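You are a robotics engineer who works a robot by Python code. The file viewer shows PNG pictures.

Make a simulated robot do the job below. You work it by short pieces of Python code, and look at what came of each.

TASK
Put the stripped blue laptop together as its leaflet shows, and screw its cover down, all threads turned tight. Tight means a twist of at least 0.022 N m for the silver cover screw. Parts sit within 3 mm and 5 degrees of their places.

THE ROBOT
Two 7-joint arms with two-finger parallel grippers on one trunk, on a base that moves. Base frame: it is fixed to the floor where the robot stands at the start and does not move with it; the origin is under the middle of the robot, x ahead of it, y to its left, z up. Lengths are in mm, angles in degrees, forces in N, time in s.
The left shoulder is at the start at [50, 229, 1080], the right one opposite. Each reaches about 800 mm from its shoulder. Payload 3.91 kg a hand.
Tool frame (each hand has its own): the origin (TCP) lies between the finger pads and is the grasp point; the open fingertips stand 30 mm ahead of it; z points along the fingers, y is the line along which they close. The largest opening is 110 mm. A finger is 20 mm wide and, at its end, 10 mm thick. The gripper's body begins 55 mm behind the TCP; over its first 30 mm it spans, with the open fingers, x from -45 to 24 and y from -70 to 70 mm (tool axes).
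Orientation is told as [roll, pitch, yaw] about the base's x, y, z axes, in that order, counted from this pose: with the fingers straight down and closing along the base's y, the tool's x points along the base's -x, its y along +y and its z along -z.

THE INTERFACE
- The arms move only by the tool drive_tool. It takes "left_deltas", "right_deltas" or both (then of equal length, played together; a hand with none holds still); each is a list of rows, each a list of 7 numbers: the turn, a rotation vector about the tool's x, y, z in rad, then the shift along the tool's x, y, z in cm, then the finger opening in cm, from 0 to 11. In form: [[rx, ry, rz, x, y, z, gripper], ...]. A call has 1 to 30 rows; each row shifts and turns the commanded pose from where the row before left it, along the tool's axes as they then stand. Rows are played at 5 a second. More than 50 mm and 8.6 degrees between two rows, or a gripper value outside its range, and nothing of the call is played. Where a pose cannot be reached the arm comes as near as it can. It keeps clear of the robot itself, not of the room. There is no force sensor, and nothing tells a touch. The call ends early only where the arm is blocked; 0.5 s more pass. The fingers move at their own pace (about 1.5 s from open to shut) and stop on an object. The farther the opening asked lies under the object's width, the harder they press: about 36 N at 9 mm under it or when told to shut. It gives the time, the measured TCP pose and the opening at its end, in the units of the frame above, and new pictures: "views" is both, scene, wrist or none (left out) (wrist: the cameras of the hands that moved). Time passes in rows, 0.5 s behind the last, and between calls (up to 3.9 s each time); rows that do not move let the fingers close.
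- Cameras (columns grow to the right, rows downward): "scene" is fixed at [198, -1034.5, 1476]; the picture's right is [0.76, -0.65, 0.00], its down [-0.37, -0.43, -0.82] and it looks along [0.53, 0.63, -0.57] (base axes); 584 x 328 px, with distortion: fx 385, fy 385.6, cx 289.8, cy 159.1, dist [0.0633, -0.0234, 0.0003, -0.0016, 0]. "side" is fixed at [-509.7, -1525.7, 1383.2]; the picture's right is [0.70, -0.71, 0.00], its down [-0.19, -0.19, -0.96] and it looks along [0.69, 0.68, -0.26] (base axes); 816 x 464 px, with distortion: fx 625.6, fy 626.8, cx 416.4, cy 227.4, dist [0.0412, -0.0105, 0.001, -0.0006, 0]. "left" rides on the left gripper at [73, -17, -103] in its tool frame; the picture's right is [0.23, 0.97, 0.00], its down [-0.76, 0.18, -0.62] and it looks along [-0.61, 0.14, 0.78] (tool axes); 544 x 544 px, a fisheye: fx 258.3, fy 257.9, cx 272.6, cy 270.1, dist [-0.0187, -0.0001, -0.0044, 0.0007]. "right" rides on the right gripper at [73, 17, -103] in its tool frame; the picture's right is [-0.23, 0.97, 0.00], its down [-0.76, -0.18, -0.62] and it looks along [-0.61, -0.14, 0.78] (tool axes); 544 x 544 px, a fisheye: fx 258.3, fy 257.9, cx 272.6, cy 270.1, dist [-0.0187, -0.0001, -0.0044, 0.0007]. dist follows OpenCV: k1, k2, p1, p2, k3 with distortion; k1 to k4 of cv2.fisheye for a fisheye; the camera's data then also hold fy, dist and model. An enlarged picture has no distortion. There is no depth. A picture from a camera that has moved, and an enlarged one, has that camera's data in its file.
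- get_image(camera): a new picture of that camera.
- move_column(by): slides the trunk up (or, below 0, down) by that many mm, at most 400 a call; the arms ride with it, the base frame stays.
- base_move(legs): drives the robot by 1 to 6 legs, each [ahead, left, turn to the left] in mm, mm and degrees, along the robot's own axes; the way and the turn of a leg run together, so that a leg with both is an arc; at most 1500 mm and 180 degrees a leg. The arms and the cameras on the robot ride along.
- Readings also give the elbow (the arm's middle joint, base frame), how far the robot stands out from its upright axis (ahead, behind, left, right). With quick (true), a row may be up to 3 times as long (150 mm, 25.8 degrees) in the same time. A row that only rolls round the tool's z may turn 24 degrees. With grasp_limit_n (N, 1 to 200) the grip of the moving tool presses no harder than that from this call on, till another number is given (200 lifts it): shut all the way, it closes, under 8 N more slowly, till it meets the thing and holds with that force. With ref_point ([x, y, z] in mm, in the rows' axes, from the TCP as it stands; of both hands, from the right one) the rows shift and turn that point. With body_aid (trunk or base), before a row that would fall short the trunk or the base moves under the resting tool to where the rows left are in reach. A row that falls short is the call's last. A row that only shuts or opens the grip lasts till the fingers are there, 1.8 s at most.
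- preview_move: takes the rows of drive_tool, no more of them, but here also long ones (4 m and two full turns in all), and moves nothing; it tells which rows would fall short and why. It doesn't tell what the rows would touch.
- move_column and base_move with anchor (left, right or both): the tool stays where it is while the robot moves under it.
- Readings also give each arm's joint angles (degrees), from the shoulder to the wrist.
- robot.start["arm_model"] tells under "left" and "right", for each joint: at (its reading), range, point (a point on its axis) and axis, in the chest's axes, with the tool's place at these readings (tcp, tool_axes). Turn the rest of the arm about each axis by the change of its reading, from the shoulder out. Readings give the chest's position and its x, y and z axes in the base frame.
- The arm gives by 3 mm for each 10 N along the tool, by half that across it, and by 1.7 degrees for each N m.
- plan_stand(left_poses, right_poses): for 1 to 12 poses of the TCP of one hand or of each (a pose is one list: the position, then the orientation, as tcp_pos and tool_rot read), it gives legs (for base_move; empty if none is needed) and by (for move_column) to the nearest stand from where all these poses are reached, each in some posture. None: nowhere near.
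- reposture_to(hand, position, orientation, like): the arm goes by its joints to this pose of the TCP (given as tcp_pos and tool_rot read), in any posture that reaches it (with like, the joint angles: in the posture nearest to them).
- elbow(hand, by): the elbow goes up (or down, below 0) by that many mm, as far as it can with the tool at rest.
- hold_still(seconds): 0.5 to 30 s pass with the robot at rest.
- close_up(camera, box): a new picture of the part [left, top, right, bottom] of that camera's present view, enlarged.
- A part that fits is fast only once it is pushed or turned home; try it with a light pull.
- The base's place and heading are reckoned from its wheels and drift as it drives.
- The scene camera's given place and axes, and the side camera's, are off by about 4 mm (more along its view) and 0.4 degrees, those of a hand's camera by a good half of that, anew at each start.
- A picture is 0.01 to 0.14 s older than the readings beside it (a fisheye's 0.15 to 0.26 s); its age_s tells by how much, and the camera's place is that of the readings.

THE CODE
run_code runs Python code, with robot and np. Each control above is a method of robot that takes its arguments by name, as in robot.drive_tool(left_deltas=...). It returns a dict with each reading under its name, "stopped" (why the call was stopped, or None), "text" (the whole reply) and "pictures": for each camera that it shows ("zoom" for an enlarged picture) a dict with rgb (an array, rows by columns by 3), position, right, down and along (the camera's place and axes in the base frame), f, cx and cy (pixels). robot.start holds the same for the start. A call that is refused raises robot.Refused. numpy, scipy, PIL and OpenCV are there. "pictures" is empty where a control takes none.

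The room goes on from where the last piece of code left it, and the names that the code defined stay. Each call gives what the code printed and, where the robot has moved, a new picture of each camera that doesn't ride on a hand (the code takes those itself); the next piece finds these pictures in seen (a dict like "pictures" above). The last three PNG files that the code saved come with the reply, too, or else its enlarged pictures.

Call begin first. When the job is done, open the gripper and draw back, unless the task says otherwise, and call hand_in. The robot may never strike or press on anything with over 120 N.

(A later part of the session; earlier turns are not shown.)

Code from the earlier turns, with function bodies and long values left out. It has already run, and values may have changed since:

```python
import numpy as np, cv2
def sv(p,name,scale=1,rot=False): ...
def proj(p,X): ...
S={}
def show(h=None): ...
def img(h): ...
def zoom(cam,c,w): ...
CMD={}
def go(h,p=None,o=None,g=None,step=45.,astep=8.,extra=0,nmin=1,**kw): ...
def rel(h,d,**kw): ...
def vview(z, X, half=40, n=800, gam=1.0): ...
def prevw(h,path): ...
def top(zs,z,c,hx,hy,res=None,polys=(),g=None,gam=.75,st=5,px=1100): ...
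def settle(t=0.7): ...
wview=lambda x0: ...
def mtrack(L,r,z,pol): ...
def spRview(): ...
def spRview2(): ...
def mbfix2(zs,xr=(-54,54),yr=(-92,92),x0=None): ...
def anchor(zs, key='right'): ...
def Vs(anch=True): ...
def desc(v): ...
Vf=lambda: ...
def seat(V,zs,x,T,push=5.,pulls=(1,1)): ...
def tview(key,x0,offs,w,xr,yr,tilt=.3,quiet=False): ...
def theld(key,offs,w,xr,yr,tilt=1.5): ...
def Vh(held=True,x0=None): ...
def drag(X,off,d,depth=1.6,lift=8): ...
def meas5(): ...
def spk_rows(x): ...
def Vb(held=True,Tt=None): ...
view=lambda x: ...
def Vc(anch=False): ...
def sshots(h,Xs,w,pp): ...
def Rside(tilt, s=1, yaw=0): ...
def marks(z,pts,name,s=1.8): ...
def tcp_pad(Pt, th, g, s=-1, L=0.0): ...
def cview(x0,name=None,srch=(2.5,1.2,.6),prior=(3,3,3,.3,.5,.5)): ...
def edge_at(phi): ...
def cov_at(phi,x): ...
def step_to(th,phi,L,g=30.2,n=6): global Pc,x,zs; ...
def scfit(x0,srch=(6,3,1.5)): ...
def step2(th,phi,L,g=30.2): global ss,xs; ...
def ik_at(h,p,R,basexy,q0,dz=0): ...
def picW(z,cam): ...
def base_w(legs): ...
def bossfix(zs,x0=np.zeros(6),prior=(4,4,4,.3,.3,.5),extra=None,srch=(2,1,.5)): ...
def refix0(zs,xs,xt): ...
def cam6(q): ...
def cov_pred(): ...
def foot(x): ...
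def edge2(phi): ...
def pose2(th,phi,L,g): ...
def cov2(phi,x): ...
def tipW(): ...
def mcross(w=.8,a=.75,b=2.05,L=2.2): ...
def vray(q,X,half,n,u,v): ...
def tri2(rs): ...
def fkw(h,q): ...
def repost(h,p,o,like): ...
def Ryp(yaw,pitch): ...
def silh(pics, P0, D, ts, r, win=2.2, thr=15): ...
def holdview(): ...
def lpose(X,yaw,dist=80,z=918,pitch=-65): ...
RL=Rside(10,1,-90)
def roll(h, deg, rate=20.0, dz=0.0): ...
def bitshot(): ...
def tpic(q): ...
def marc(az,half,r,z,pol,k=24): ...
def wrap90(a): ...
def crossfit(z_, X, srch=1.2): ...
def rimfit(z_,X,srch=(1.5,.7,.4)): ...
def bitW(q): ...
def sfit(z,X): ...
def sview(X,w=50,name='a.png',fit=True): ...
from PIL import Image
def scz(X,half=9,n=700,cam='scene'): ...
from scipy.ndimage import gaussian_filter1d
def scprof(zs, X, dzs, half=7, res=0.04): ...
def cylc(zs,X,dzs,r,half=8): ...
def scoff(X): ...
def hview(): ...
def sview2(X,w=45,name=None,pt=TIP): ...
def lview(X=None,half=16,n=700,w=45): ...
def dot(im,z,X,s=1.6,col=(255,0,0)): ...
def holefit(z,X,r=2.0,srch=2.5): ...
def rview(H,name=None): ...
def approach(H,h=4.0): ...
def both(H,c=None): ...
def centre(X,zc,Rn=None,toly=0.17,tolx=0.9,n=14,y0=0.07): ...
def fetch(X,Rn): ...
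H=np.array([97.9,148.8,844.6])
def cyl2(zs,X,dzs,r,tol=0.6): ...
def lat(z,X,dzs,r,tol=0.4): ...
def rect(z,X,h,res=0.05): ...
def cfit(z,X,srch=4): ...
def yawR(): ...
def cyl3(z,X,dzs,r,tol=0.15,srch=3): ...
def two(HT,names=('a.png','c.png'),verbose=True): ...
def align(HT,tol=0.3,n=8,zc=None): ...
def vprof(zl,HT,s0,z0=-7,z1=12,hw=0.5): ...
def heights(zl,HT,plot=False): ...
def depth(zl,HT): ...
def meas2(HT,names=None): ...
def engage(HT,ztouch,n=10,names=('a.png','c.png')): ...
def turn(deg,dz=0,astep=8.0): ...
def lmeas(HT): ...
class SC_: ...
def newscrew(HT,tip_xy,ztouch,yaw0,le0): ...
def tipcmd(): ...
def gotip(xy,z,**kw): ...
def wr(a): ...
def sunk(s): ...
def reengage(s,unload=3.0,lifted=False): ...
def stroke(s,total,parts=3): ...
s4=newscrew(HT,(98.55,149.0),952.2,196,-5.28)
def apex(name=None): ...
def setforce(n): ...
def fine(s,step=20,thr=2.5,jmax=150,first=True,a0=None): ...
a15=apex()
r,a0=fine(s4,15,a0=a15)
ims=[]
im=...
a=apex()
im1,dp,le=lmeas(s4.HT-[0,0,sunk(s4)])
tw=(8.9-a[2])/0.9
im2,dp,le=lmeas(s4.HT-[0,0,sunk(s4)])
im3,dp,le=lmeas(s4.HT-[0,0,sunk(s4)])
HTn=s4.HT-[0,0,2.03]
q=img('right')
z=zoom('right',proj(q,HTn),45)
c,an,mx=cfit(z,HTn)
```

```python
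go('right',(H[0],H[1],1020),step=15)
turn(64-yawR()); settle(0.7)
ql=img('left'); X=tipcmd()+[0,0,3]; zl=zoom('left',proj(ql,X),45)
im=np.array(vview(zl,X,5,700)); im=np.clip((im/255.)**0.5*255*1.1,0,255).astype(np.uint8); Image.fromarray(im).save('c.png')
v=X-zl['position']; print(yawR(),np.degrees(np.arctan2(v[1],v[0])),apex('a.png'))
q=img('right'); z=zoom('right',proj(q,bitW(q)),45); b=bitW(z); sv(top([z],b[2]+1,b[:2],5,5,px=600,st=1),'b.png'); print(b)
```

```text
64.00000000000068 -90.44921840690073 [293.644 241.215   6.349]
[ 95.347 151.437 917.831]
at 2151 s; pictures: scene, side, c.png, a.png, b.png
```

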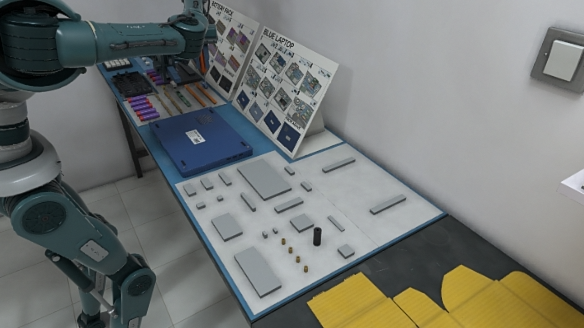

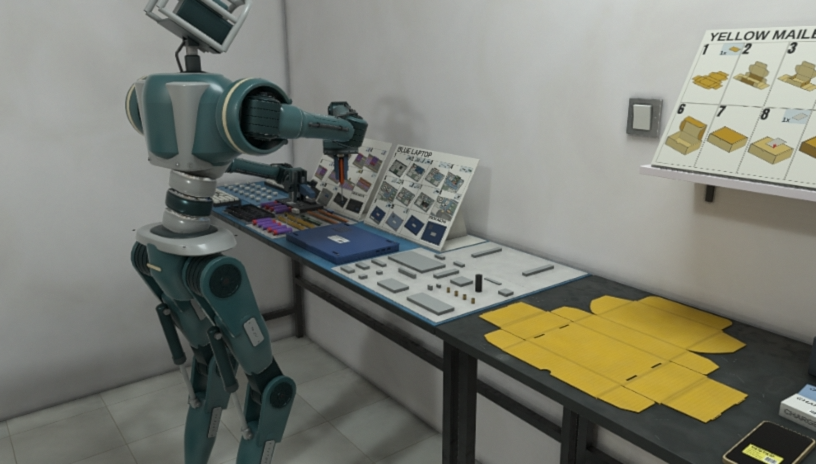

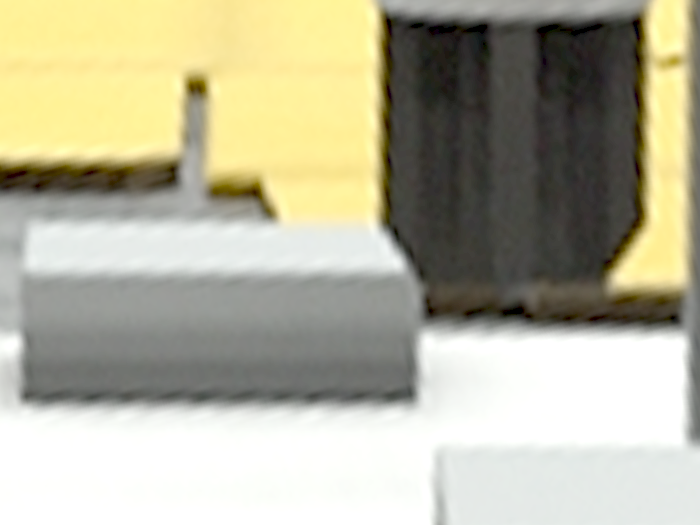

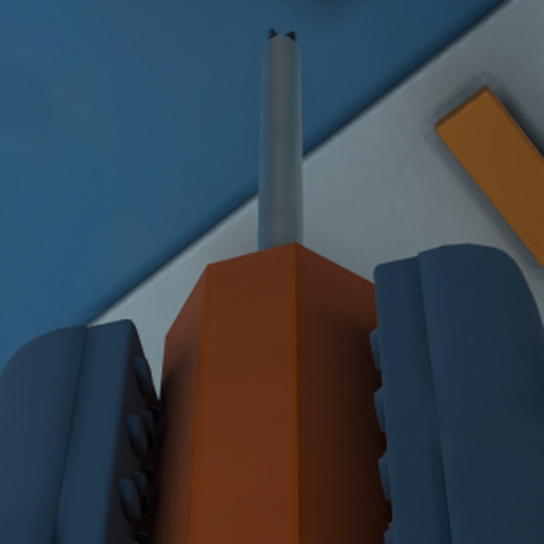

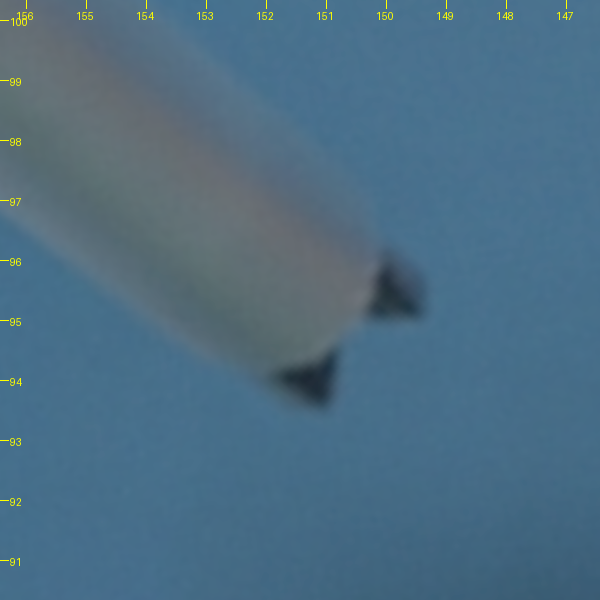

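```python
BOFF=41.5
def runout():
    o=[]
    for y in (0,180):
        dy=(y-yawR()+90)%360-90 if y==180 else (y-yawR()+270)%360-270
        roll('right',dy,rate=15); settle(0.8)
        ql=img('left'); X=CMD['right'][0].copy()
        zf=zoom('left',proj(ql,X+[0,0,-10]),70); zs_=zoom('left',proj(ql,X+[0,0,-85]),70)
        f1=lat(zf,X,np.arange(-22,-14,1.),11.4,0.6); s1=lat(zs_,X,np.arange(-66,-60,0.5),2); s2=lat(zs_,X,np.arange(-98,-92,0.5),2)
        print(y,np.round(f1,2),np.round(s1,2),np.round(s2,2)); o.append(s2[0]-f1[0])
    return (o[0]-o[1])/2
bx=runout(); print(bx); BIT=np.array([bx,0,105.])
```

```text
0 [ 1.92 23.28] [2.26 3.96] [2.22 3.96]
180 [ 2.   23.28] [1.08 4.  ] [1.14 3.96]
0.5799999999999998
at 2157 s; pictures: scene, side, 5034_zoom.png, 5038_zoom.png, 5039_zoom.png
```

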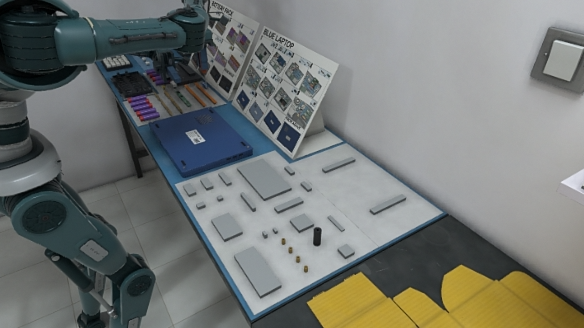

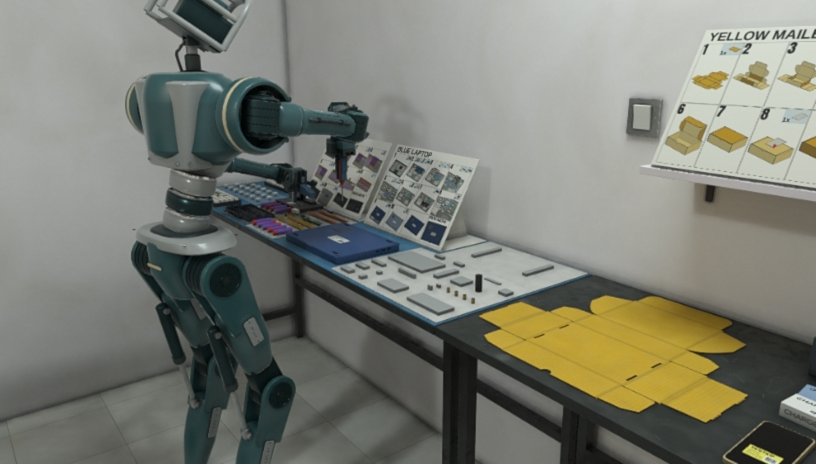

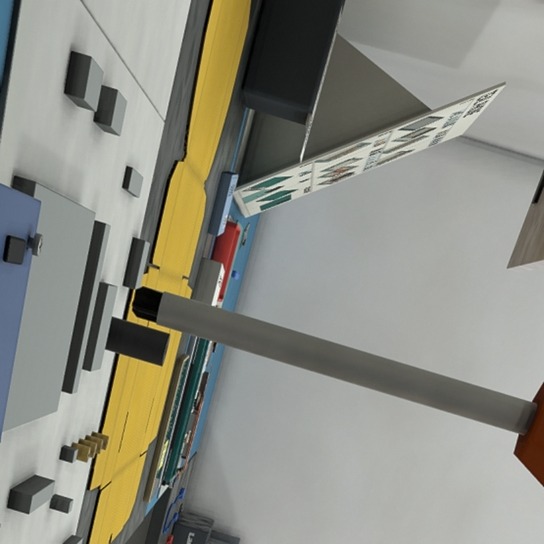

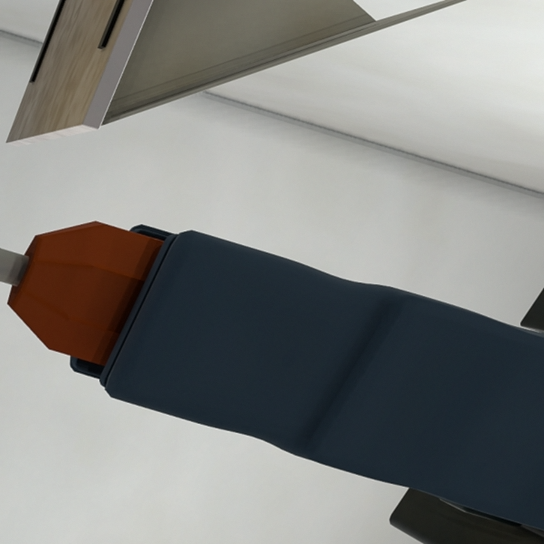

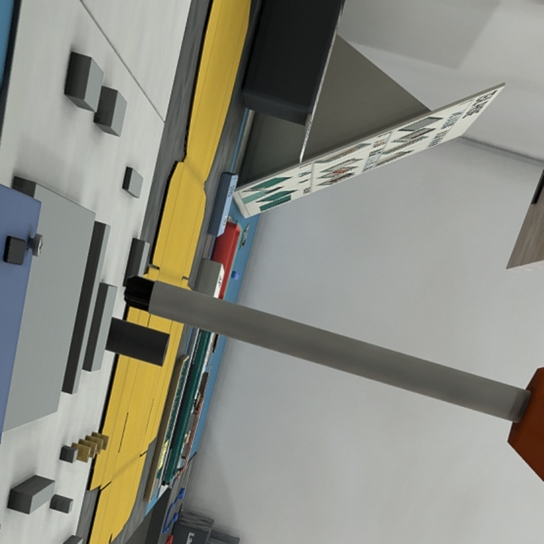

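```python
H=np.array([-98.1,148.8,844.6])
go('left',(25,254,985),RL,step=15); go('left',(H[0]-73,H[1]+105,985),RL,step=20); go('left',(H[0]-73,H[1]+105,938),RL,step=15)
go('right',(-96.7,148.3,1000),step=20); gotip((-96.7,148.3),968,step=10); settle(0.8); show()
def survey(HT):
    q=img('right'); z=zoom('right',proj(q,HT),45); c,an,mx=cfit(z,HT,5); b=bitW(z)
    print('cross',c.round(2),an,round(mx),'bit',b.round(2))
    sv(top([z],HT[2],c[:2],7,7,px=560,st=1),'a.png')
    zl,im=lview(HT+[0,0,4],half=14,n=700); Image.fromarray(im).save('c.png')
    return c,an,tipcmd()[:2]+(c-b)[:2]
HT=np.array([-98.5,150.0,849.15]); c,an,xy=survey(HT); print(xy)
```

```text
left [-170.4  257.3  936.9] [  80.1    0.  -180. ] open 0.1 J [ 22  63 -56  98 -33  68 -22] elb z 1106 t 2167.8
right [-99.4 148.5 970.9] [  -0.2    0.  -179.8] open 16.3 J [ 73   6 -88  99  73 -93 -74] elb z 1151 t 2167.8
cross [-99.22 150.6  849.15] -24.5 73 bit [-98.33 150.1  866.36]
[-97.592 148.796]
at 2168 s; pictures: scene, side, a.png, c.png
```

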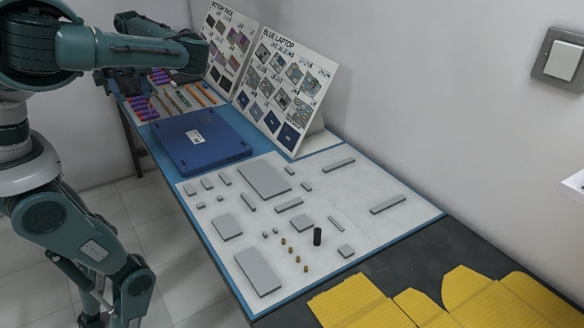

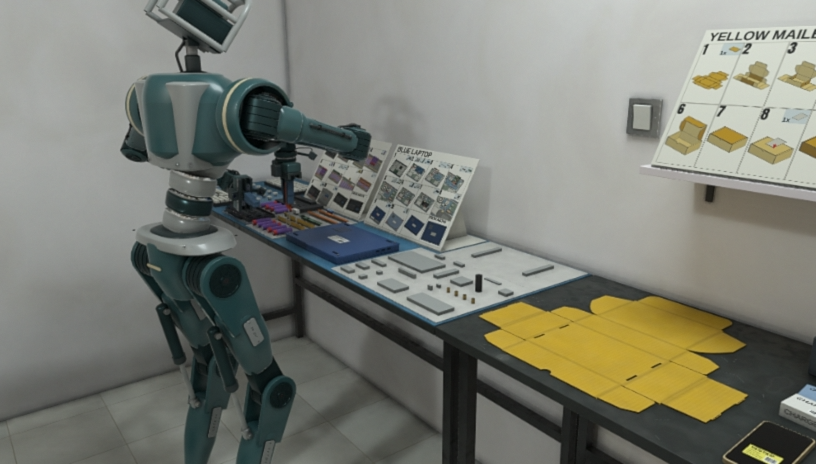

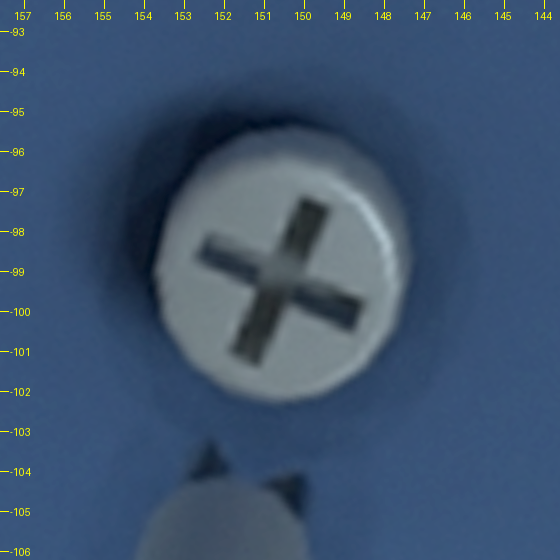

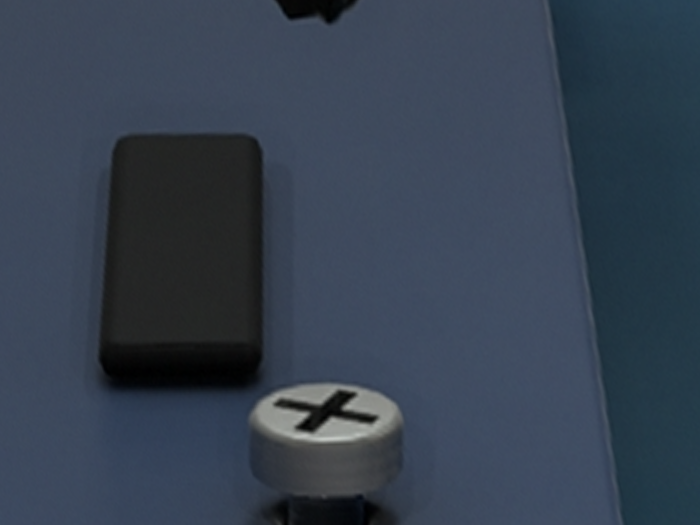

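```python
CUR=None
def depth(zl,HT):
    idx,sh,hd=heights(zl,HT)
    s=max(idx); le=[t for t in idx if t<s-4.2]
    le=max(le) if le else np.nan
    ref=le
    if CUR is not None and CUR.le0 is not None and not abs(le-CUR.le0)<0.3: ref=CUR.le0
    return 6.9-(s-ref),le,s
def begin_screw(c,an,xy,yaw0):
    global CUR
    s=newscrew(c,xy,None,yaw0,None); s.an0=an; CUR=s
    y=yawR()%360; tgt=an+22.5+BOFF; tgt+=90*np.floor((yaw0+20-tgt)/90)
    turn(tgt-y); gotip(xy,955.5,step=4); settle(0.8)
    d,z,zl=two(s.HT); idx=heights(zl,s.HT); print(idx); dp,le,sh=depth(zl,s.HT)
    s.le0=le; s.zt=CMD['right'][0][2]+dp+0.45*d[1]; s.xy=tipcmd()[:2]+0.7*d
    print('le0',le,'gap',-dp,'zt',s.zt,'xy',s.xy,'yaw',yawR(),S['right_joint angles'][6]); return s
s3=begin_screw(c,an,xy,232)
```

```text
R head -0.73(w6.00) shaft -0.16(w3.68) | L head -2.11(w5.64) shaft -0.90(w3.96) | screw-bit [ 1.21 -0.03] cmd [-98.04 148.43 955.5 ]
([np.float64(-6.04), np.float64(-2.24), np.float64(-1.4), np.float64(5.72)], np.float64(-0.9), np.float64(-1.71))
le0 -1.4 gap 0.21999999999999886 zt 955.2668089961177 xy [-96.745 148.775] yaw -140.4999999999993 -112.9
at 2172 s; pictures: scene, side, a.png, c.png
```

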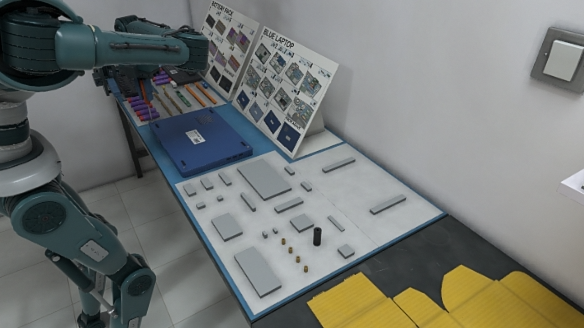

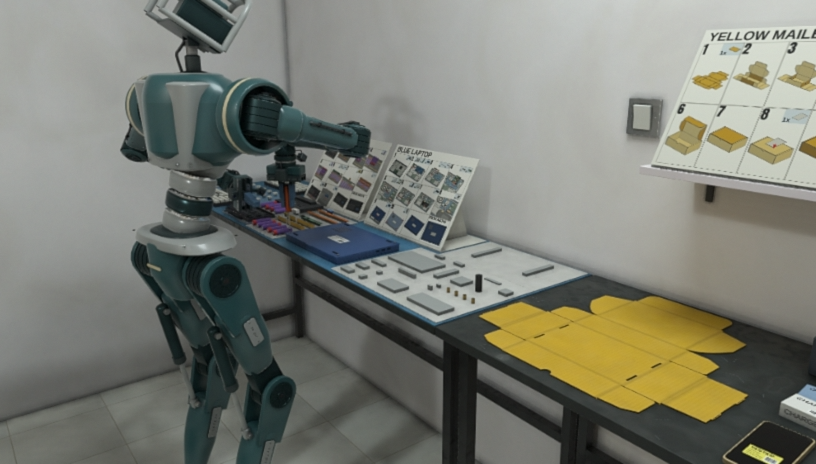

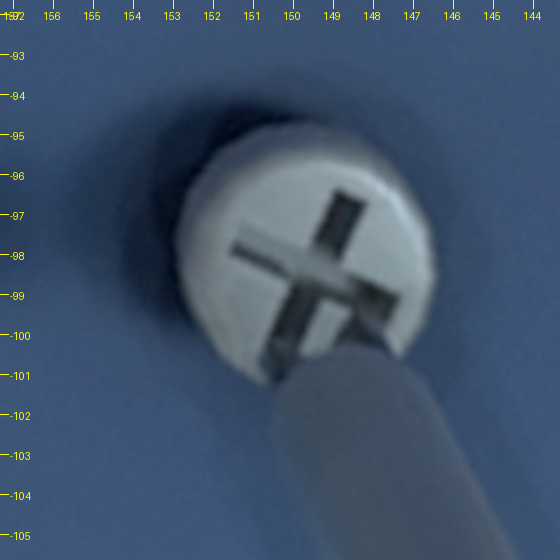

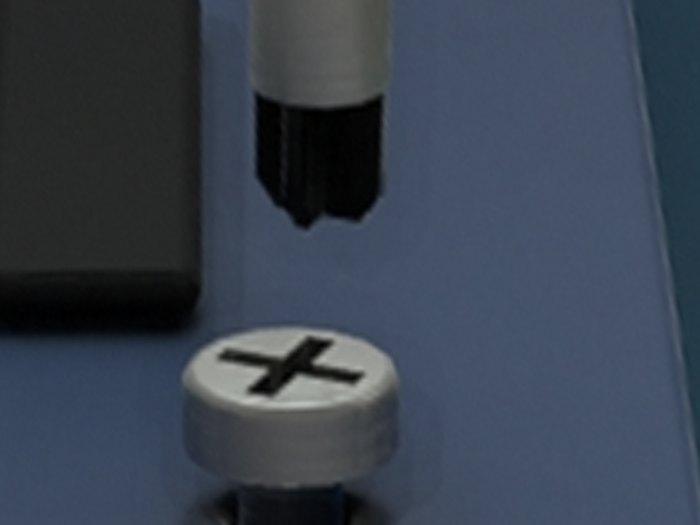

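```python
LOFF=np.array([1.7,0,-0.75])
def two(HT,names=('a.png','c.png'),verbose=True):
    q=img('right'); z=zoom('right',proj(q,HT),45); b=bitW(z); HL=HT+LOFF
    ql=img('left'); zl=zoom('left',proj(ql,HL+[0,0,2]),45)
    Xr=np.r_[b[:2],HT[2]]
    h1=cyl3(z,Xr,np.arange(-0.9,0.3,0.2),2.97); s1=cyl3(z,Xr,b[2]-HT[2]+np.arange(8,14,0.5),2.0,0.06,1.2)
    h2=cyl3(zl,HL,np.arange(-2.8,-1.5,0.2),3.0,0.1,1.2); s2=cyl3(zl,HL,np.arange(10,15,0.5),2.0,0.08)
    d=np.linalg.solve(np.array([h1[2][:2],h2[2][:2]]),[h1[0]-s1[0],h2[0]-s2[0]])
    if verbose: print('  R head %.2f(w%.2f) shaft %.2f(w%.2f) | L head %.2f(w%.2f) shaft %.2f(w%.2f) | screw-bit'%(h1[0],h1[1],s1[0],s1[1],h2[0],h2[1],s2[0],s2[1]),d.round(2),'cmd',CMD['right'][0].round(2))
    if names:
        sv(top([z],HT[2],Xr[:2],7,7,px=560,st=1),names[0]); sv(vview(zl,HL+[0,0,1],10,700),names[1])
    return d,z,zl
def depth(zl,HT):
    idx,sh,hd=heights(zl,HT+LOFF)
    s=max(idx); le=[t for t in idx if abs(t+5.3)<0.3]
    le=le[0] if le else np.nan
    return 6.9-(s-(le if le==le else -5.3)),le,s
def lmeas(HT):
    ql=img('left'); zl=zoom('left',proj(ql,HT+LOFF+[0,0,2]),45); dp,le,s=depth(zl,HT)
    print('   depth %.2f headedge %.2f shoulder %.2f'%(dp,le,s),'cmd z %.2f'%CMD['right'][0][2],'yaw %.1f'%yawR(),'j7',S['right_joint angles'][6],'open',S['right_opening'])
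    return np.array(vview(zl,HT+LOFF+[0,0,-1],8,460)),dp,le
s3.zt=950.6; s3.xy=np.array([-96.9,148.8])
def seat_bit(s):
    HTn=s.HT-[0,0,sunk(s)]; zt=s.zt-sunk(s)
    for i in range(3):
        gotip(s.xy,zt+1.3+0.3*i,step=4); settle(0.7)
        d,z,zl=two(HTn,names=None,verbose=False); est=tipcmd()[:2]+d
        dp,le,sh=depth(zl,HTn); zest=CMD['right'][0][2]+dp+0.45*d[1]+sunk(s)
        print('   pre off',d.round(2),'zt est %.2f'%zest)
        big=np.hypot(*d)>1.0
        s.xy=s.xy+(0.8 if big else 0.4)*(est-s.xy)
        if abs(zest-s.zt)<1.5: s.zt+=0.4*(zest-s.zt)
        if not big: break
    zt=s.zt-sunk(s)
    gotip(s.xy,zt+0.8)
    ok=engage(HTn,zt,n=14)
    if not ok: raise Exception('not engaged')
    go('right',np.r_[CMD['right'][0][:2],zt-1.6],step=0.6)
    gotip(0.65*s.xy+0.35*tipcmd()[:2],zt-1.8-1.0,step=0.6); settle(0.6)
    d,dp,le=meas2(HTn)
    if dp<1.5:
        turn(-2.5,-0.4); settle(0.6); d,dp,le=meas2(HTn)
    if dp<1.45: raise Exception('shallow')
def reengage(s,unload=2.0):
    turn(unload); rel('right',(0,0,4.5),step=1.5); rel('right',(0,0,10),step=5)
    y=yawR(); j7=S['right_joint angles'][6]
    dy=(s.yaw0-y)%360
    if j7-dy<-165: dy-=360
    roll('right',dy,rate=20); gotip(s.xy,s.zt-sunk(s)+13); settle(0.7)
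    HTn=s.HT-[0,0,sunk(s)]
    q=img('right'); z=zoom('right',proj(q,HTn),45); c,an,mx=cfit(z,HTn)
    err=wr(s.an0-an-s.turned); s.turned+=err
    da=wr(an+22.5+BOFF-yawR())
    if S['right_joint angles'][6]-da<-160: da-=90
    print(' cross angle %.1f q %.0f count fix %.1f -> turned %.0f; yaw change %.1f'%(an,mx,err,s.turned,da))
    if abs(da)>0.5: turn(da)
    seat_bit(s)
two(s3.HT,names=None)
seat_bit(s3); ims=stroke(s3,(yawR()%360)+42); Image.fromarray(np.hstack(ims)).save('c.png')
```

```text
R head -0.73(w6.00) shaft 0.02(w4.04) | L head -0.18(w5.80) shaft 0.78(w3.96) | screw-bit [ 0.96 -0.36] cmd [-98.04 148.43 955.5 ]
   pre off [-0.12  0.27] zt est 950.78
   off [ 0.72 -0.21] depth 0.08 headedge -5.20 cmd [-97.39 148.54 949.77] yaw -140.5 open 16.3
   off [-0.3   0.13] depth 1.26 headedge -5.38 cmd [-96.78 148.33 949.81] yaw -140.5 open 16.3
   off [-0.1   0.41] depth 1.84 headedge -5.30 cmd [-97.18 148.47 947.87] yaw -140.5 open 16.3
   depth 1.76 headedge -5.26 shoulder -0.12 cmd z 947.75 yaw 132.3 j7 -29.2 open 16.3
   depth 1.84 headedge -5.24 shoulder -0.18 cmd z 947.63 yaw 45.2 j7 54.2 open 16.3
   depth 1.82 headedge -5.30 shoulder -0.22 cmd z 947.51 yaw -42.0 j7 141.5 open 16.3
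 turned 259 sunk 0.36
at 2193 s; pictures: scene, side, c.png
```

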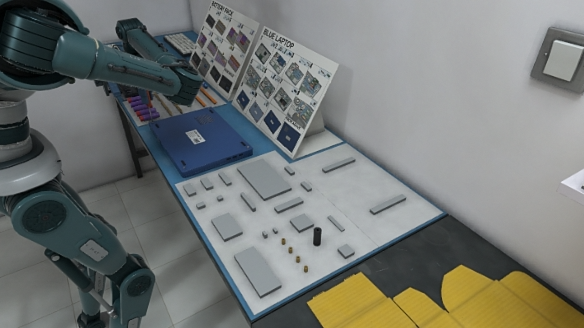

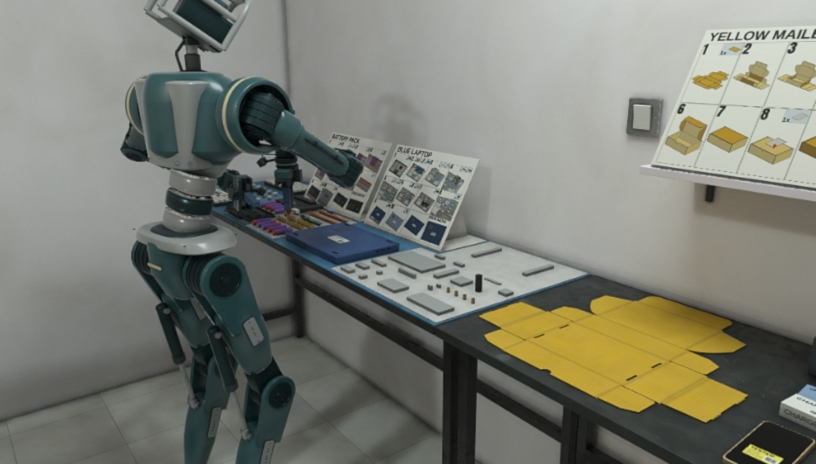

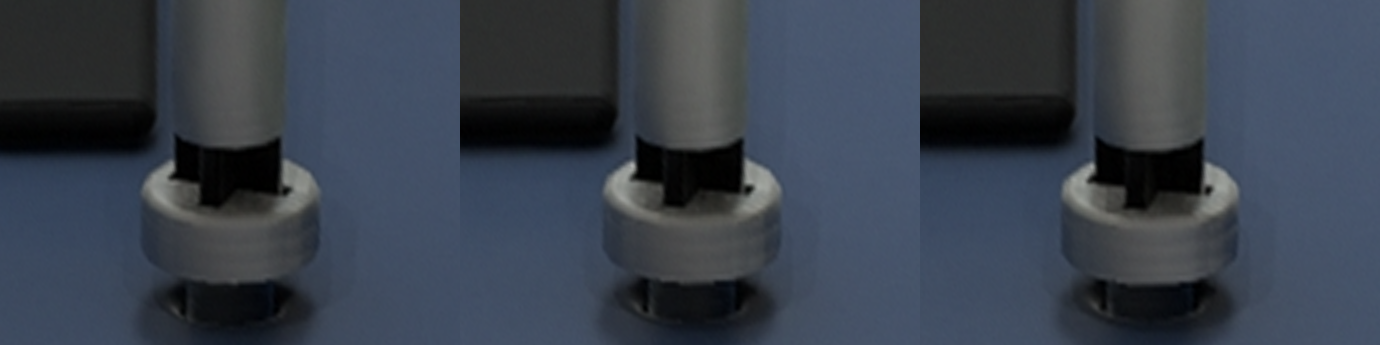

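```python
ims=[]
for k in range(4):
    reengage(s3); tot=min((yawR()%360)+42,1345-s3.turned); ims+=stroke(s3,tot)[-1:]; show('right')
Image.fromarray(np.vstack([np.hstack(ims[:2]),np.hstack(ims[2:])])).save('c.png')
```

```text
cross angle -15.5 q 91 count fix 2.5 -> turned 261; yaw change -3.5
   pre off [-0.28  0.38] zt est 950.72
   off [0.14 0.41] depth 1.18 headedge -5.28 cmd [-97.44 148.62 949.43] yaw -131.5 open 16.3
   off [0.1  0.33] depth 1.74 headedge -5.28 cmd [-97.44 148.62 947.53] yaw -131.5 open 16.3
   depth 1.86 headedge -5.34 shoulder -0.30 cmd z 947.40 yaw 138.3 j7 -32.0 open 16.3
   depth 1.82 headedge -5.26 shoulder -0.18 cmd z 947.28 yaw 48.2 j7 55.2 open 16.3
   depth 1.86 headedge -5.36 shoulder -0.32 cmd z 947.15 yaw -42.0 j7 142.0 open 16.3
 turned 528 sunk 0.73
right [-100.4  148.6  951.8] [  0.2  -0.1 -41.7] open 16.3 J [  59    4  -78   97   59 -102  142] elb z 1090 t 2224.3
 cross angle -10.5 q 88 count fix -2.5 -> turned 526; yaw change 1.5
   pre off [ 0.94 -0.03] zt est 951.04
   off [-0.03  0.56] depth 0.81 headedge -5.36 cmd [-97.03 148.58 949.2 ] yaw -126.5 open 16.3
   off [0.08 0.37] depth 1.78 headedge -5.26 cmd [-97.03 148.58 947.3 ] yaw -126.5 open 16.3
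   depth 1.82 headedge -5.30 shoulder -0.22 cmd z 947.17 yaw 141.7 j7 -35.2 open 16.3
   depth 1.82 headedge -5.28 shoulder -0.20 cmd z 947.05 yaw 49.8 j7 53.7 open 16.3
   depth 1.88 headedge -5.32 shoulder -0.30 cmd z 946.92 yaw -42.0 j7 139.9 open 16.3
 turned 799 sunk 1.11
right [-99.6 148.6 952.1] [ -0.1  -0.1 -41.2] open 16.3 J [  56    3  -76   97   57 -104  140] elb z 1078 t 2255.1
 cross angle -11.0 q 87 count fix -2.0 -> turned 796; yaw change 1.0
   pre off [-0.29  0.66] zt est 950.89
   off [0.12 0.04] depth 0.82 headedge -5.32 cmd [-97.15 148.85 948.85] yaw -127.0 open 16.3
   off [ 0.04 -0.01] depth 1.90 headedge -5.26 cmd [-97.15 148.85 946.95] yaw -127.0 open 16.3
   depth 1.86 headedge -5.30 shoulder -0.26 cmd z 946.82 yaw 141.3 j7 -35.1 open 16.3
   depth 1.84 headedge -5.40 shoulder -0.34 cmd z 946.69 yaw 49.7 j7 53.9 open 16.3
   depth 1.84 headedge -5.34 shoulder -0.28 cmd z 946.57 yaw -42.0 j7 139.7 open 16.3
 turned 1068 sunk 1.48
right [-99.  148.4 950.9] [ -0.1  -0.1 -41. ] open 16.3 J [  56    3  -76   97   57 -104  140] elb z 1081 t 2286.8
 cross angle -12.0 q 86 count fix -1.0 -> turned 1068; yaw change -0.0
   pre off [-0.01 -0.59] zt est 950.45
   off [ 0.28 -0.04] depth 0.64 headedge -5.28 cmd [-97.16 148.62 948.31] yaw -128.0 open 16.3
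   off [ 0.28 -0.14] depth 1.92 headedge -5.30 cmd [-97.16 148.62 946.41] yaw -128.0 open 16.3
   depth 1.86 headedge -5.26 shoulder -0.22 cmd z 946.28 yaw 140.7 j7 -34.2 open 16.3
   depth 1.86 headedge -5.34 shoulder -0.30 cmd z 946.16 yaw 49.3 j7 53.9 open 16.3
   depth 1.84 headedge -5.44 shoulder -0.38 cmd z 946.03 yaw -42.0 j7 140.3 open 16.3
 turned 1339 sunk 1.86
right [-99.5 148.3 949.6] [  0.1   0.  -41.2] open 16.3 J [  56    4  -76   97   57 -104  140] elb z 1080 t 2317.4
at 2317 s; pictures: scene, side, c.png
```

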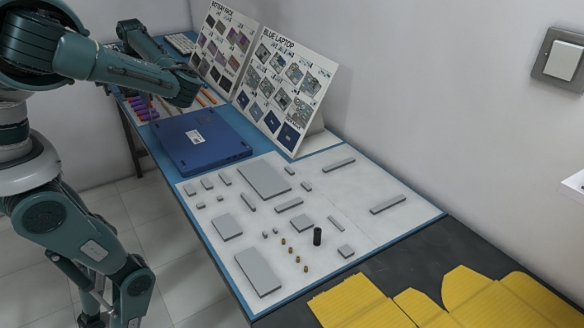

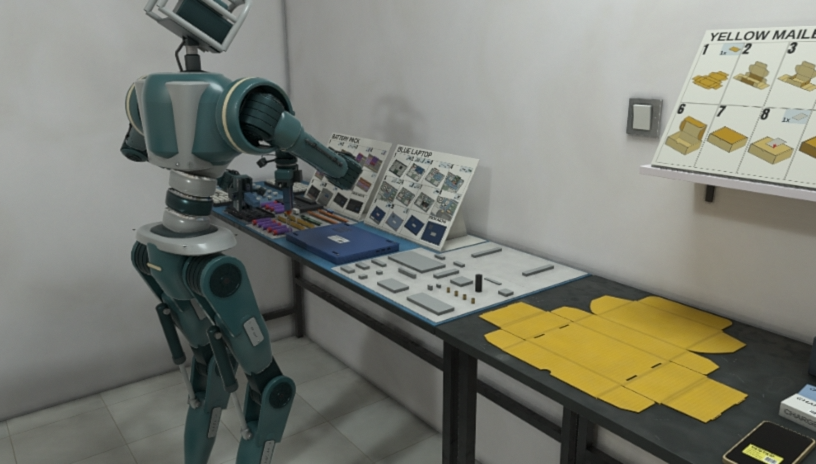

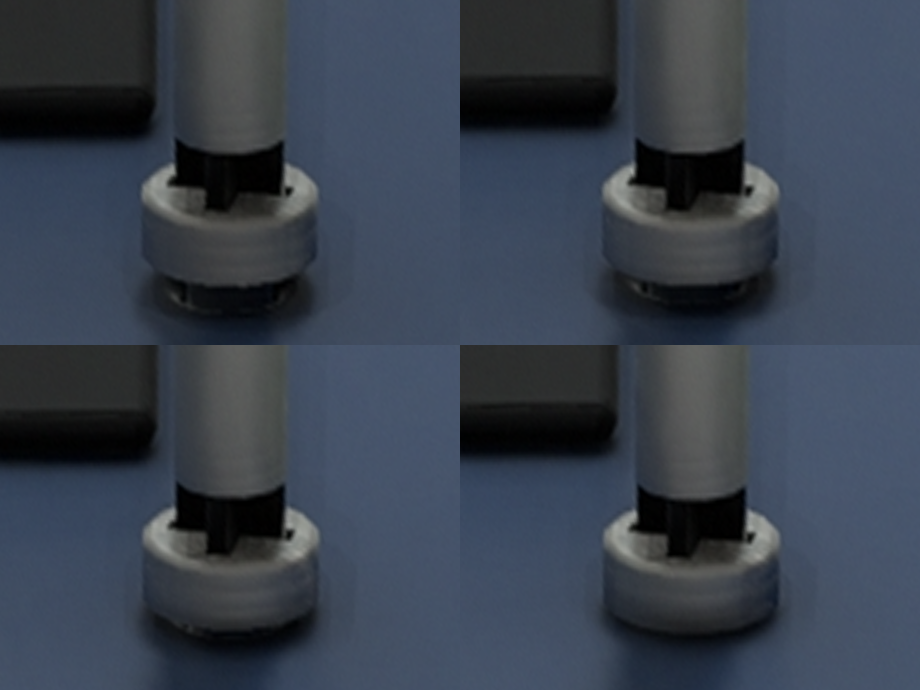

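```python
def apex(name=None):
    q=img('right'); p,R=q['tcp']; z=zoom('right',proj(q,p+R@[4,0,42]),45)
    I=z['rgb'].astype(float); m=(I[...,0]-I[...,2])/(I.sum(-1)+20)
    xs=np.arange(215,375); ys=[]
    for x in xs:
        col=gaussian_filter1d(m[:,x],1.0); k=190+np.argmax(col[190:]>0.15)
        ys.append(k-(col[k]-0.15)/(col[k]-col[k-1]) if k>190 else np.nan)
    ys=np.array(ys); k=np.nanargmin(gaussian_filter1d(np.nan_to_num(ys,nan=544),3)); x0=xs[k]; okk=np.isfinite(ys)
    L=(xs>x0-45)&(xs<x0-6)&okk; Rr=(xs>x0+6)&(xs<x0+45)&okk
    a=np.polyfit(xs[L],ys[L],1); b=np.polyfit(xs[Rr],ys[Rr],1); xa=(b[1]-a[1])/(a[0]-b[0])
    if name: sv(z['rgb'],name)
    return np.array([xa,np.polyval(a,xa),np.degrees(np.arctan(a[0])+np.arctan(b[0]))/2])
def finish(s,force=6):
    a0=apex(); print(' apex0',a0.round(1)); setforce(force); first=True; ims=[]
    while S['right_joint angles'][6]<145:
        step=20 if s.turned<1405 else 5
        turn(-step,-step/720 if s.turned<1440 else 0); settle(0.5); s.turned+=step-(3 if first else 0); first=False
        a=apex(); ql=img('left'); zl=zoom('left',proj(ql,s.HT+LOFF),45); dp,le,sh=depth(zl,s.HT-[0,0,min(2,sunk(s))])
        print('   turned %.0f yaw %.1f apex'%(s.turned,yawR()),(a-a0).round(1),'open',S['right_opening'],'depth %.2f'%dp)
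        ims.append(np.array(vview(zl,s.HT+LOFF+[0,0,-3],6,345)))
        if a0[2]-a[2]>3.2 or dp<1.2: break
    ims=ims[-4:]; Image.fromarray(np.hstack(ims)).save('c.png'); apex('a.png')
    return a0,a
reengage(s3); a0,a=finish(s3)
```

```text
cross angle -11.0 q 96 count fix -2.0 -> turned 1336; yaw change 1.0
   pre off [ 0.61 -0.67] zt est 950.43
   off [0.15 0.69] depth -0.01 headedge -5.32 cmd [-96.9  148.34 947.83] yaw -127.0 open 16.3
   off [-0.12 -0.06] depth 0.39 headedge -5.34 cmd [-96.74 148.87 947.95] yaw -127.0 open 16.3
   off [-0.1   0.03] depth 0.44 headedge -5.34 cmd [-96.8  148.91 947.64] yaw -127.0 open 16.3
   off [-0.1   0.06] depth 0.51 headedge -5.34 cmd [-96.87 148.85 948.03] yaw -127.0 open 16.3
   off [-0.1   0.03] depth 0.50 headedge -5.32 cmd [-97.02 148.83 947.47] yaw -127.0 open 16.3
   off [-0.08 -0.  ] depth 0.46 headedge -5.34 cmd [-97.17 148.93 947.85] yaw -127.0 open 16.3
   off [ 0.14 -0.32] depth 0.38 headedge -5.32 cmd [-97.35 148.89 947.68] yaw -127.0 open 16.3
   off [-0.02 -0.  ] depth 1.52 headedge -5.34 cmd [-97.19 148.62 947.78] yaw -127.0 open 16.3
   off [0.18 0.17] depth 1.90 headedge -5.42 cmd [-97.   148.44 945.93] yaw -127.0 open 16.3
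 apex0 [296.1 241.1   7.4]
   turned 1354 yaw -147.0 apex [-0.   0.1 -0.1] open 16.4 depth 1.88
   turned 1374 yaw -167.0 apex [-0.3  0.1 -0.1] open 16.4 depth 1.86
   turned 1394 yaw 173.0 apex [-0.3  0.2 -0. ] open 16.4 depth 2.00
   turned 1414 yaw 153.0 apex [-0.2  0.1  0.2] open 16.4 depth 1.82
   turned 1418 yaw 148.0 apex [-0.   0.2  0.3] open 16.4 depth 1.92
   turned 1424 yaw 143.0 apex [0.1 0.2 0.4] open 16.4 depth 1.92
   turned 1428 yaw 138.0 apex [0.1 0.1 0.4] open 16.4 depth 1.94
   turned 1434 yaw 133.0 apex [ 0.  -0.   0.4] open 16.4 depth 1.94
   turned 1438 yaw 128.0 apex [-0.2  0.   0.4] open 16.4 depth 1.96
   turned 1444 yaw 123.0 apex [-0.2  0.   0.4] open 16.4 depth 1.92
   turned 1448 yaw 118.0 apex [-1.  -0.4  0.2] open 16.4 depth 1.88
   turned 1454 yaw 113.0 apex [-4.1 -1.  -1.1] open 16.8 depth 1.92
   turned 1458 yaw 108.0 apex [-14.8  -2.   -6.3] open 17.3 depth 1.94
at 2361 s; pictures: scene, side, c.png, a.png
```

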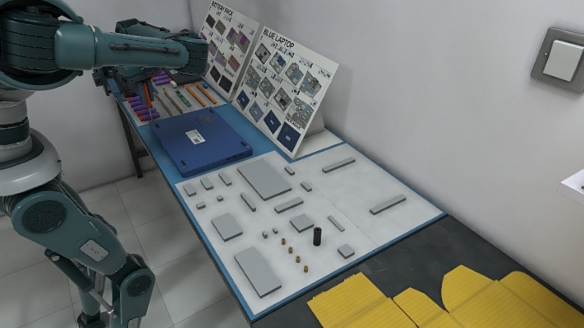

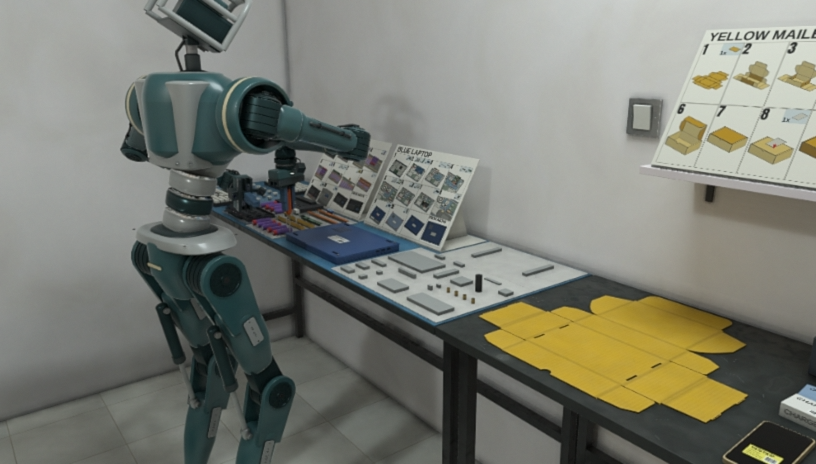

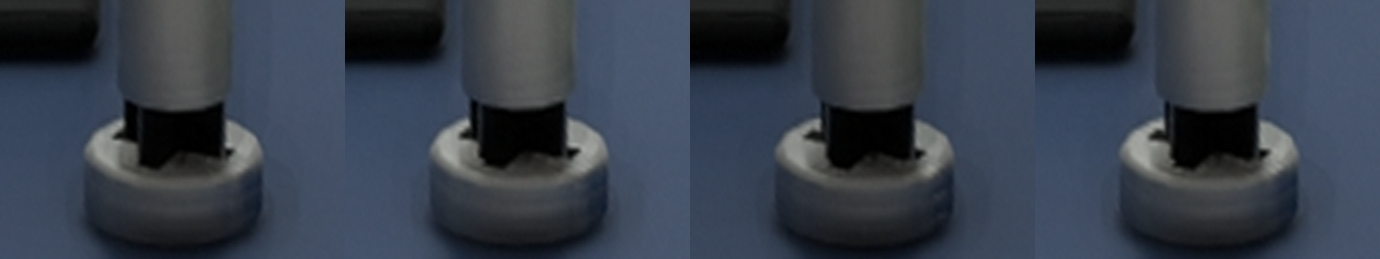

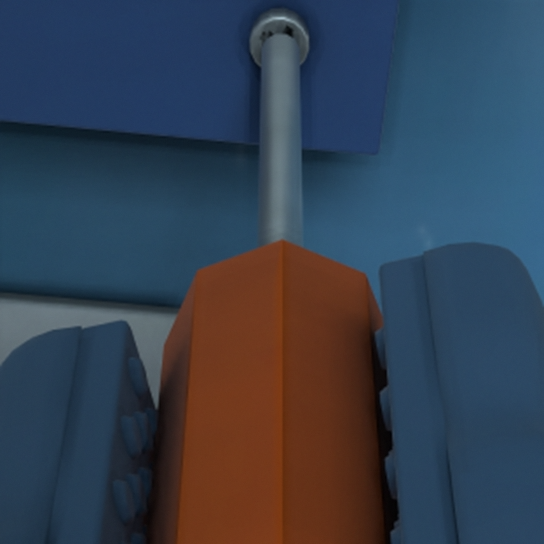

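```python
def release(s):
    global BOFF
    turn(4.5,astep=2); settle(0.6); print(apex().round(1),S['right_opening'])
    rel('right',(0,0,4.5),step=1); rel('right',(0,0,12),step=5); settle(0.6); setforce(15); settle(1.0)
    a=apex('a.png'); print(a.round(1),S['right_opening']); BOFF=41.5+(a[2]-6.3)/0.9; print('BOFF',BOFF)
    HTn=s.HT-[0,0,2.0]; q=img('right'); z=zoom('right',proj(q,HTn),45); c,an,mx=cfit(z,HTn); print('cross',c.round(2),an,'start angle',s.an0,round(mx))
    ql=img('left'); zl=zoom('left',proj(ql,HTn+LOFF),45); sv(vview(zl,HTn+LOFF+[0,0,-1],10,700),'c.png')
release(s3)
```

```text
[280.5 239.1   0.7] 17.3
[280.8 239.    0.8] 16.7
BOFF 35.39379544386894
cross [-99.24 149.02 847.15] -24.5 start angle -24.5 61
at 2368 s; pictures: scene, side, a.png, c.png
```

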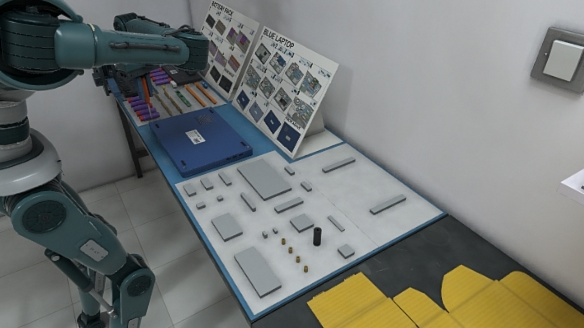

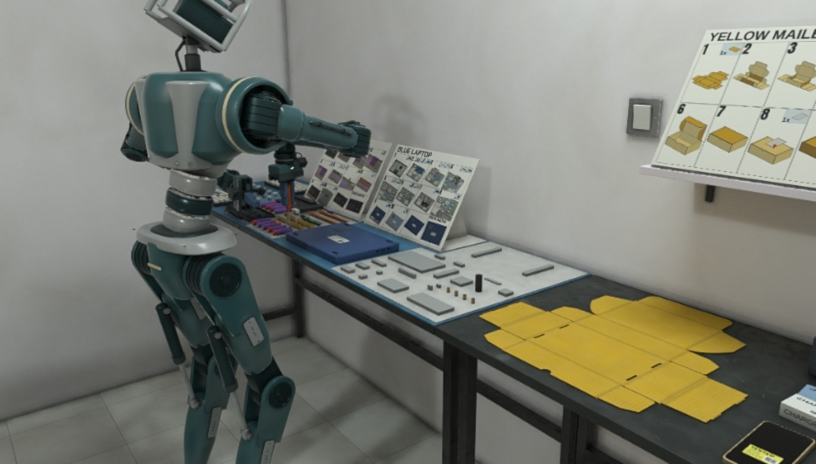

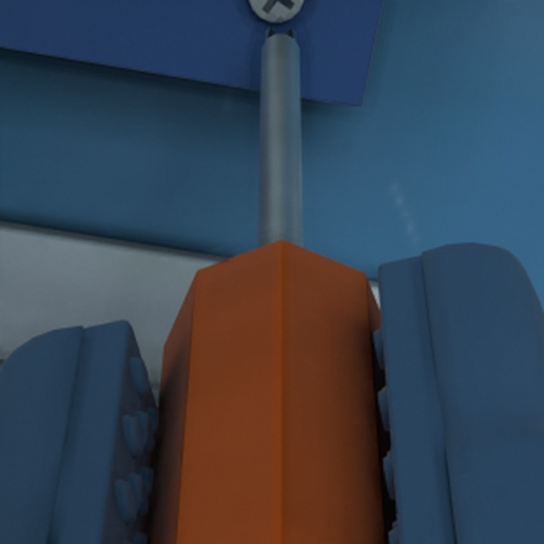

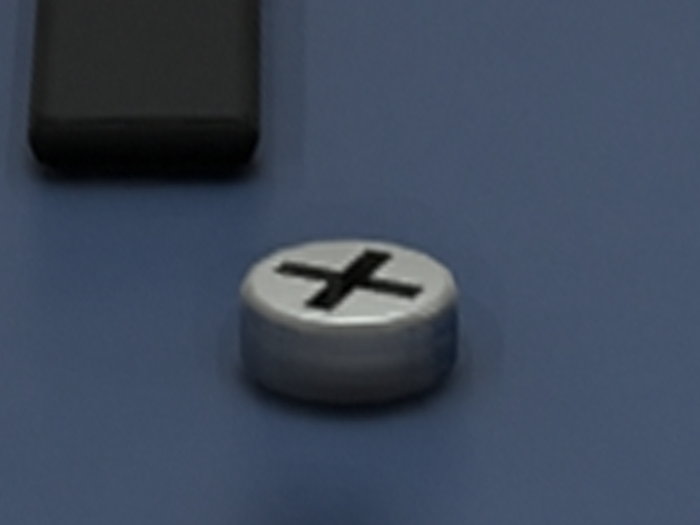

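```python
H=np.array([-98.1,-147.2,844.6])
rel('right',(0,0,990-CMD['right'][0][2]),step=15); turn(180-yawR()%360)
prevw('right',[((-96.5,-147,985),CMD['right'][1]),((-96.5,-147,950),CMD['right'][1])])
go('right',(-96.5,-147,985),step=20)
go('left',(H[0]-73,254,965),RL,step=15); go('left',(H[0]-73,H[1]+105,965),RL,step=20); go('left',(H[0]-73,H[1]+105,937),RL,step=15)
gotip((-96.5,-146.8),967,step=10); settle(0.8); show()
HT=np.array([-97.5,-145.5,849.15]); c,an,xy=survey(HT); print(xy)
```

```text
every row is in reach
left [-170.2  -40.7  938.1] [  80.1    0.  -180. ] open 0.1 J [ 32  29 -81 108 -67  27   9] elb z 1012 t 2385.1
right [ -99.1 -144.3  969.9] [  -0.3    0.3 -179.4] open 16.7 J [ 76  66 -97 140  71 -81 -92] elb z 1212 t 2385.1
cross [ -98.22 -146.16  849.15] 38.5 78 bit [ -96.97 -144.62  865.1 ]
[ -97.746 -148.343]
at 2385 s; pictures: scene, side, a.png, c.png
```

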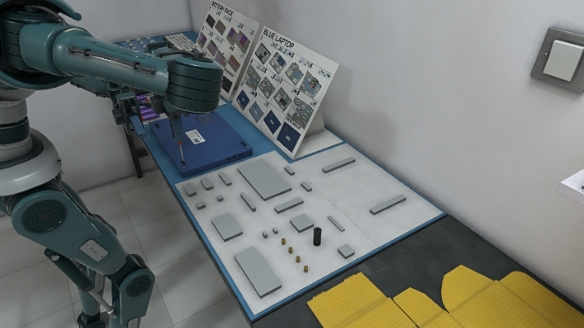

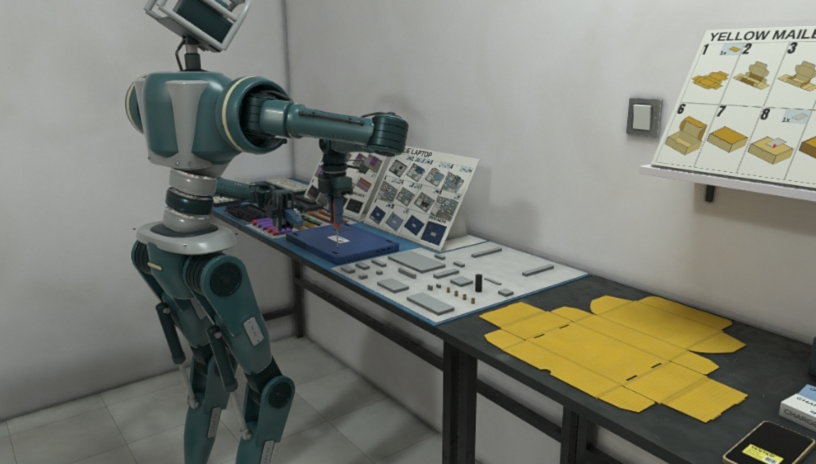

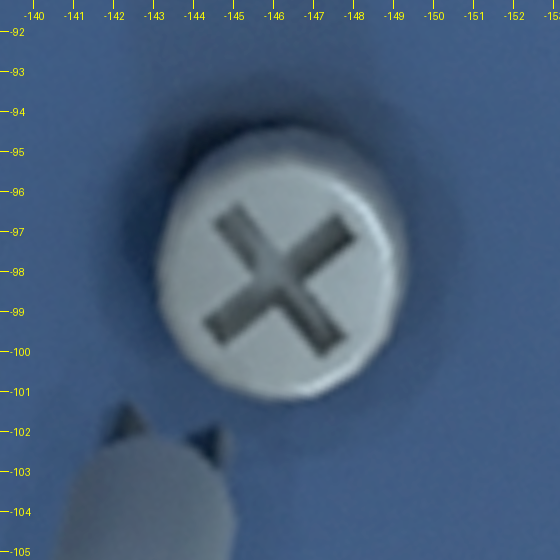

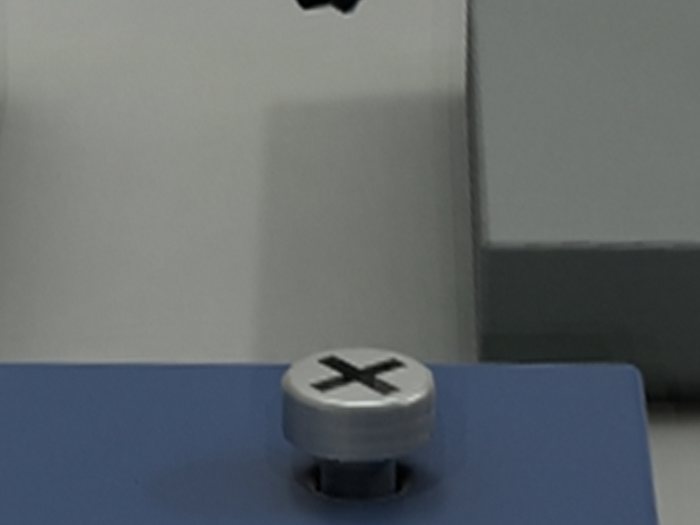

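```python
def begin_screw(c,an,xy,yaw0,loff):
    global CUR,LOFF
    s=newscrew(c,xy,None,yaw0,None); s.an0=an; CUR=s; LOFF=np.array(loff,float)
    y=yawR()%360; tgt=an+22.5+BOFF; tgt+=90*np.floor((yaw0+20-tgt)/90)
    turn(tgt-y); gotip(xy,955.5,step=4); settle(0.8)
    d,z,zl=two(s.HT); idx,sh,hd=heights(zl,s.HT+LOFF); print(idx,sh,hd)
    le=min(idx,key=lambda t:abs(t+5.3)); LOFF+=[-hd,0,le+5.3]
    d,z,zl=two(s.HT); dp,le,sh=depth(zl,s.HT)
    s.zt=CMD['right'][0][2]+dp+0.45*d[1]; s.xy=tipcmd()[:2]+0.7*d
    print('LOFF',LOFF,'le',le,'gap',-dp,'zt',s.zt,'xy',s.xy,'yaw',yawR(),S['right_joint angles'][6]); return s
s2=begin_screw(c,an,xy+[0.5,0.5],212,(0.4,0,0.3))
```

```text
R head 0.27(w6.08) shaft 0.02(w3.88) | L head -0.58(w5.80) shaft -0.24(w4.00) | screw-bit [0.34 0.21] cmd [ -97.82 -147.91  955.5 ]
[np.float64(-6.38), np.float64(-2.16), np.float64(6.12)] -0.24 -0.57
  R head 0.27(w6.08) shaft 0.02(w3.88) | L head 0.06(w5.80) shaft 0.30(w3.96) | screw-bit [0.24 0.22] cmd [ -97.82 -147.91  955.5 ]
LOFF [ 0.97  0.   -0.78] le -5.32 gap 5.540000000000001 zt 950.060509012501 xy [ -97.077 -147.686] yaw -173.60620455613093 -98.0
at 2388 s; pictures: scene, side, a.png, c.png
```

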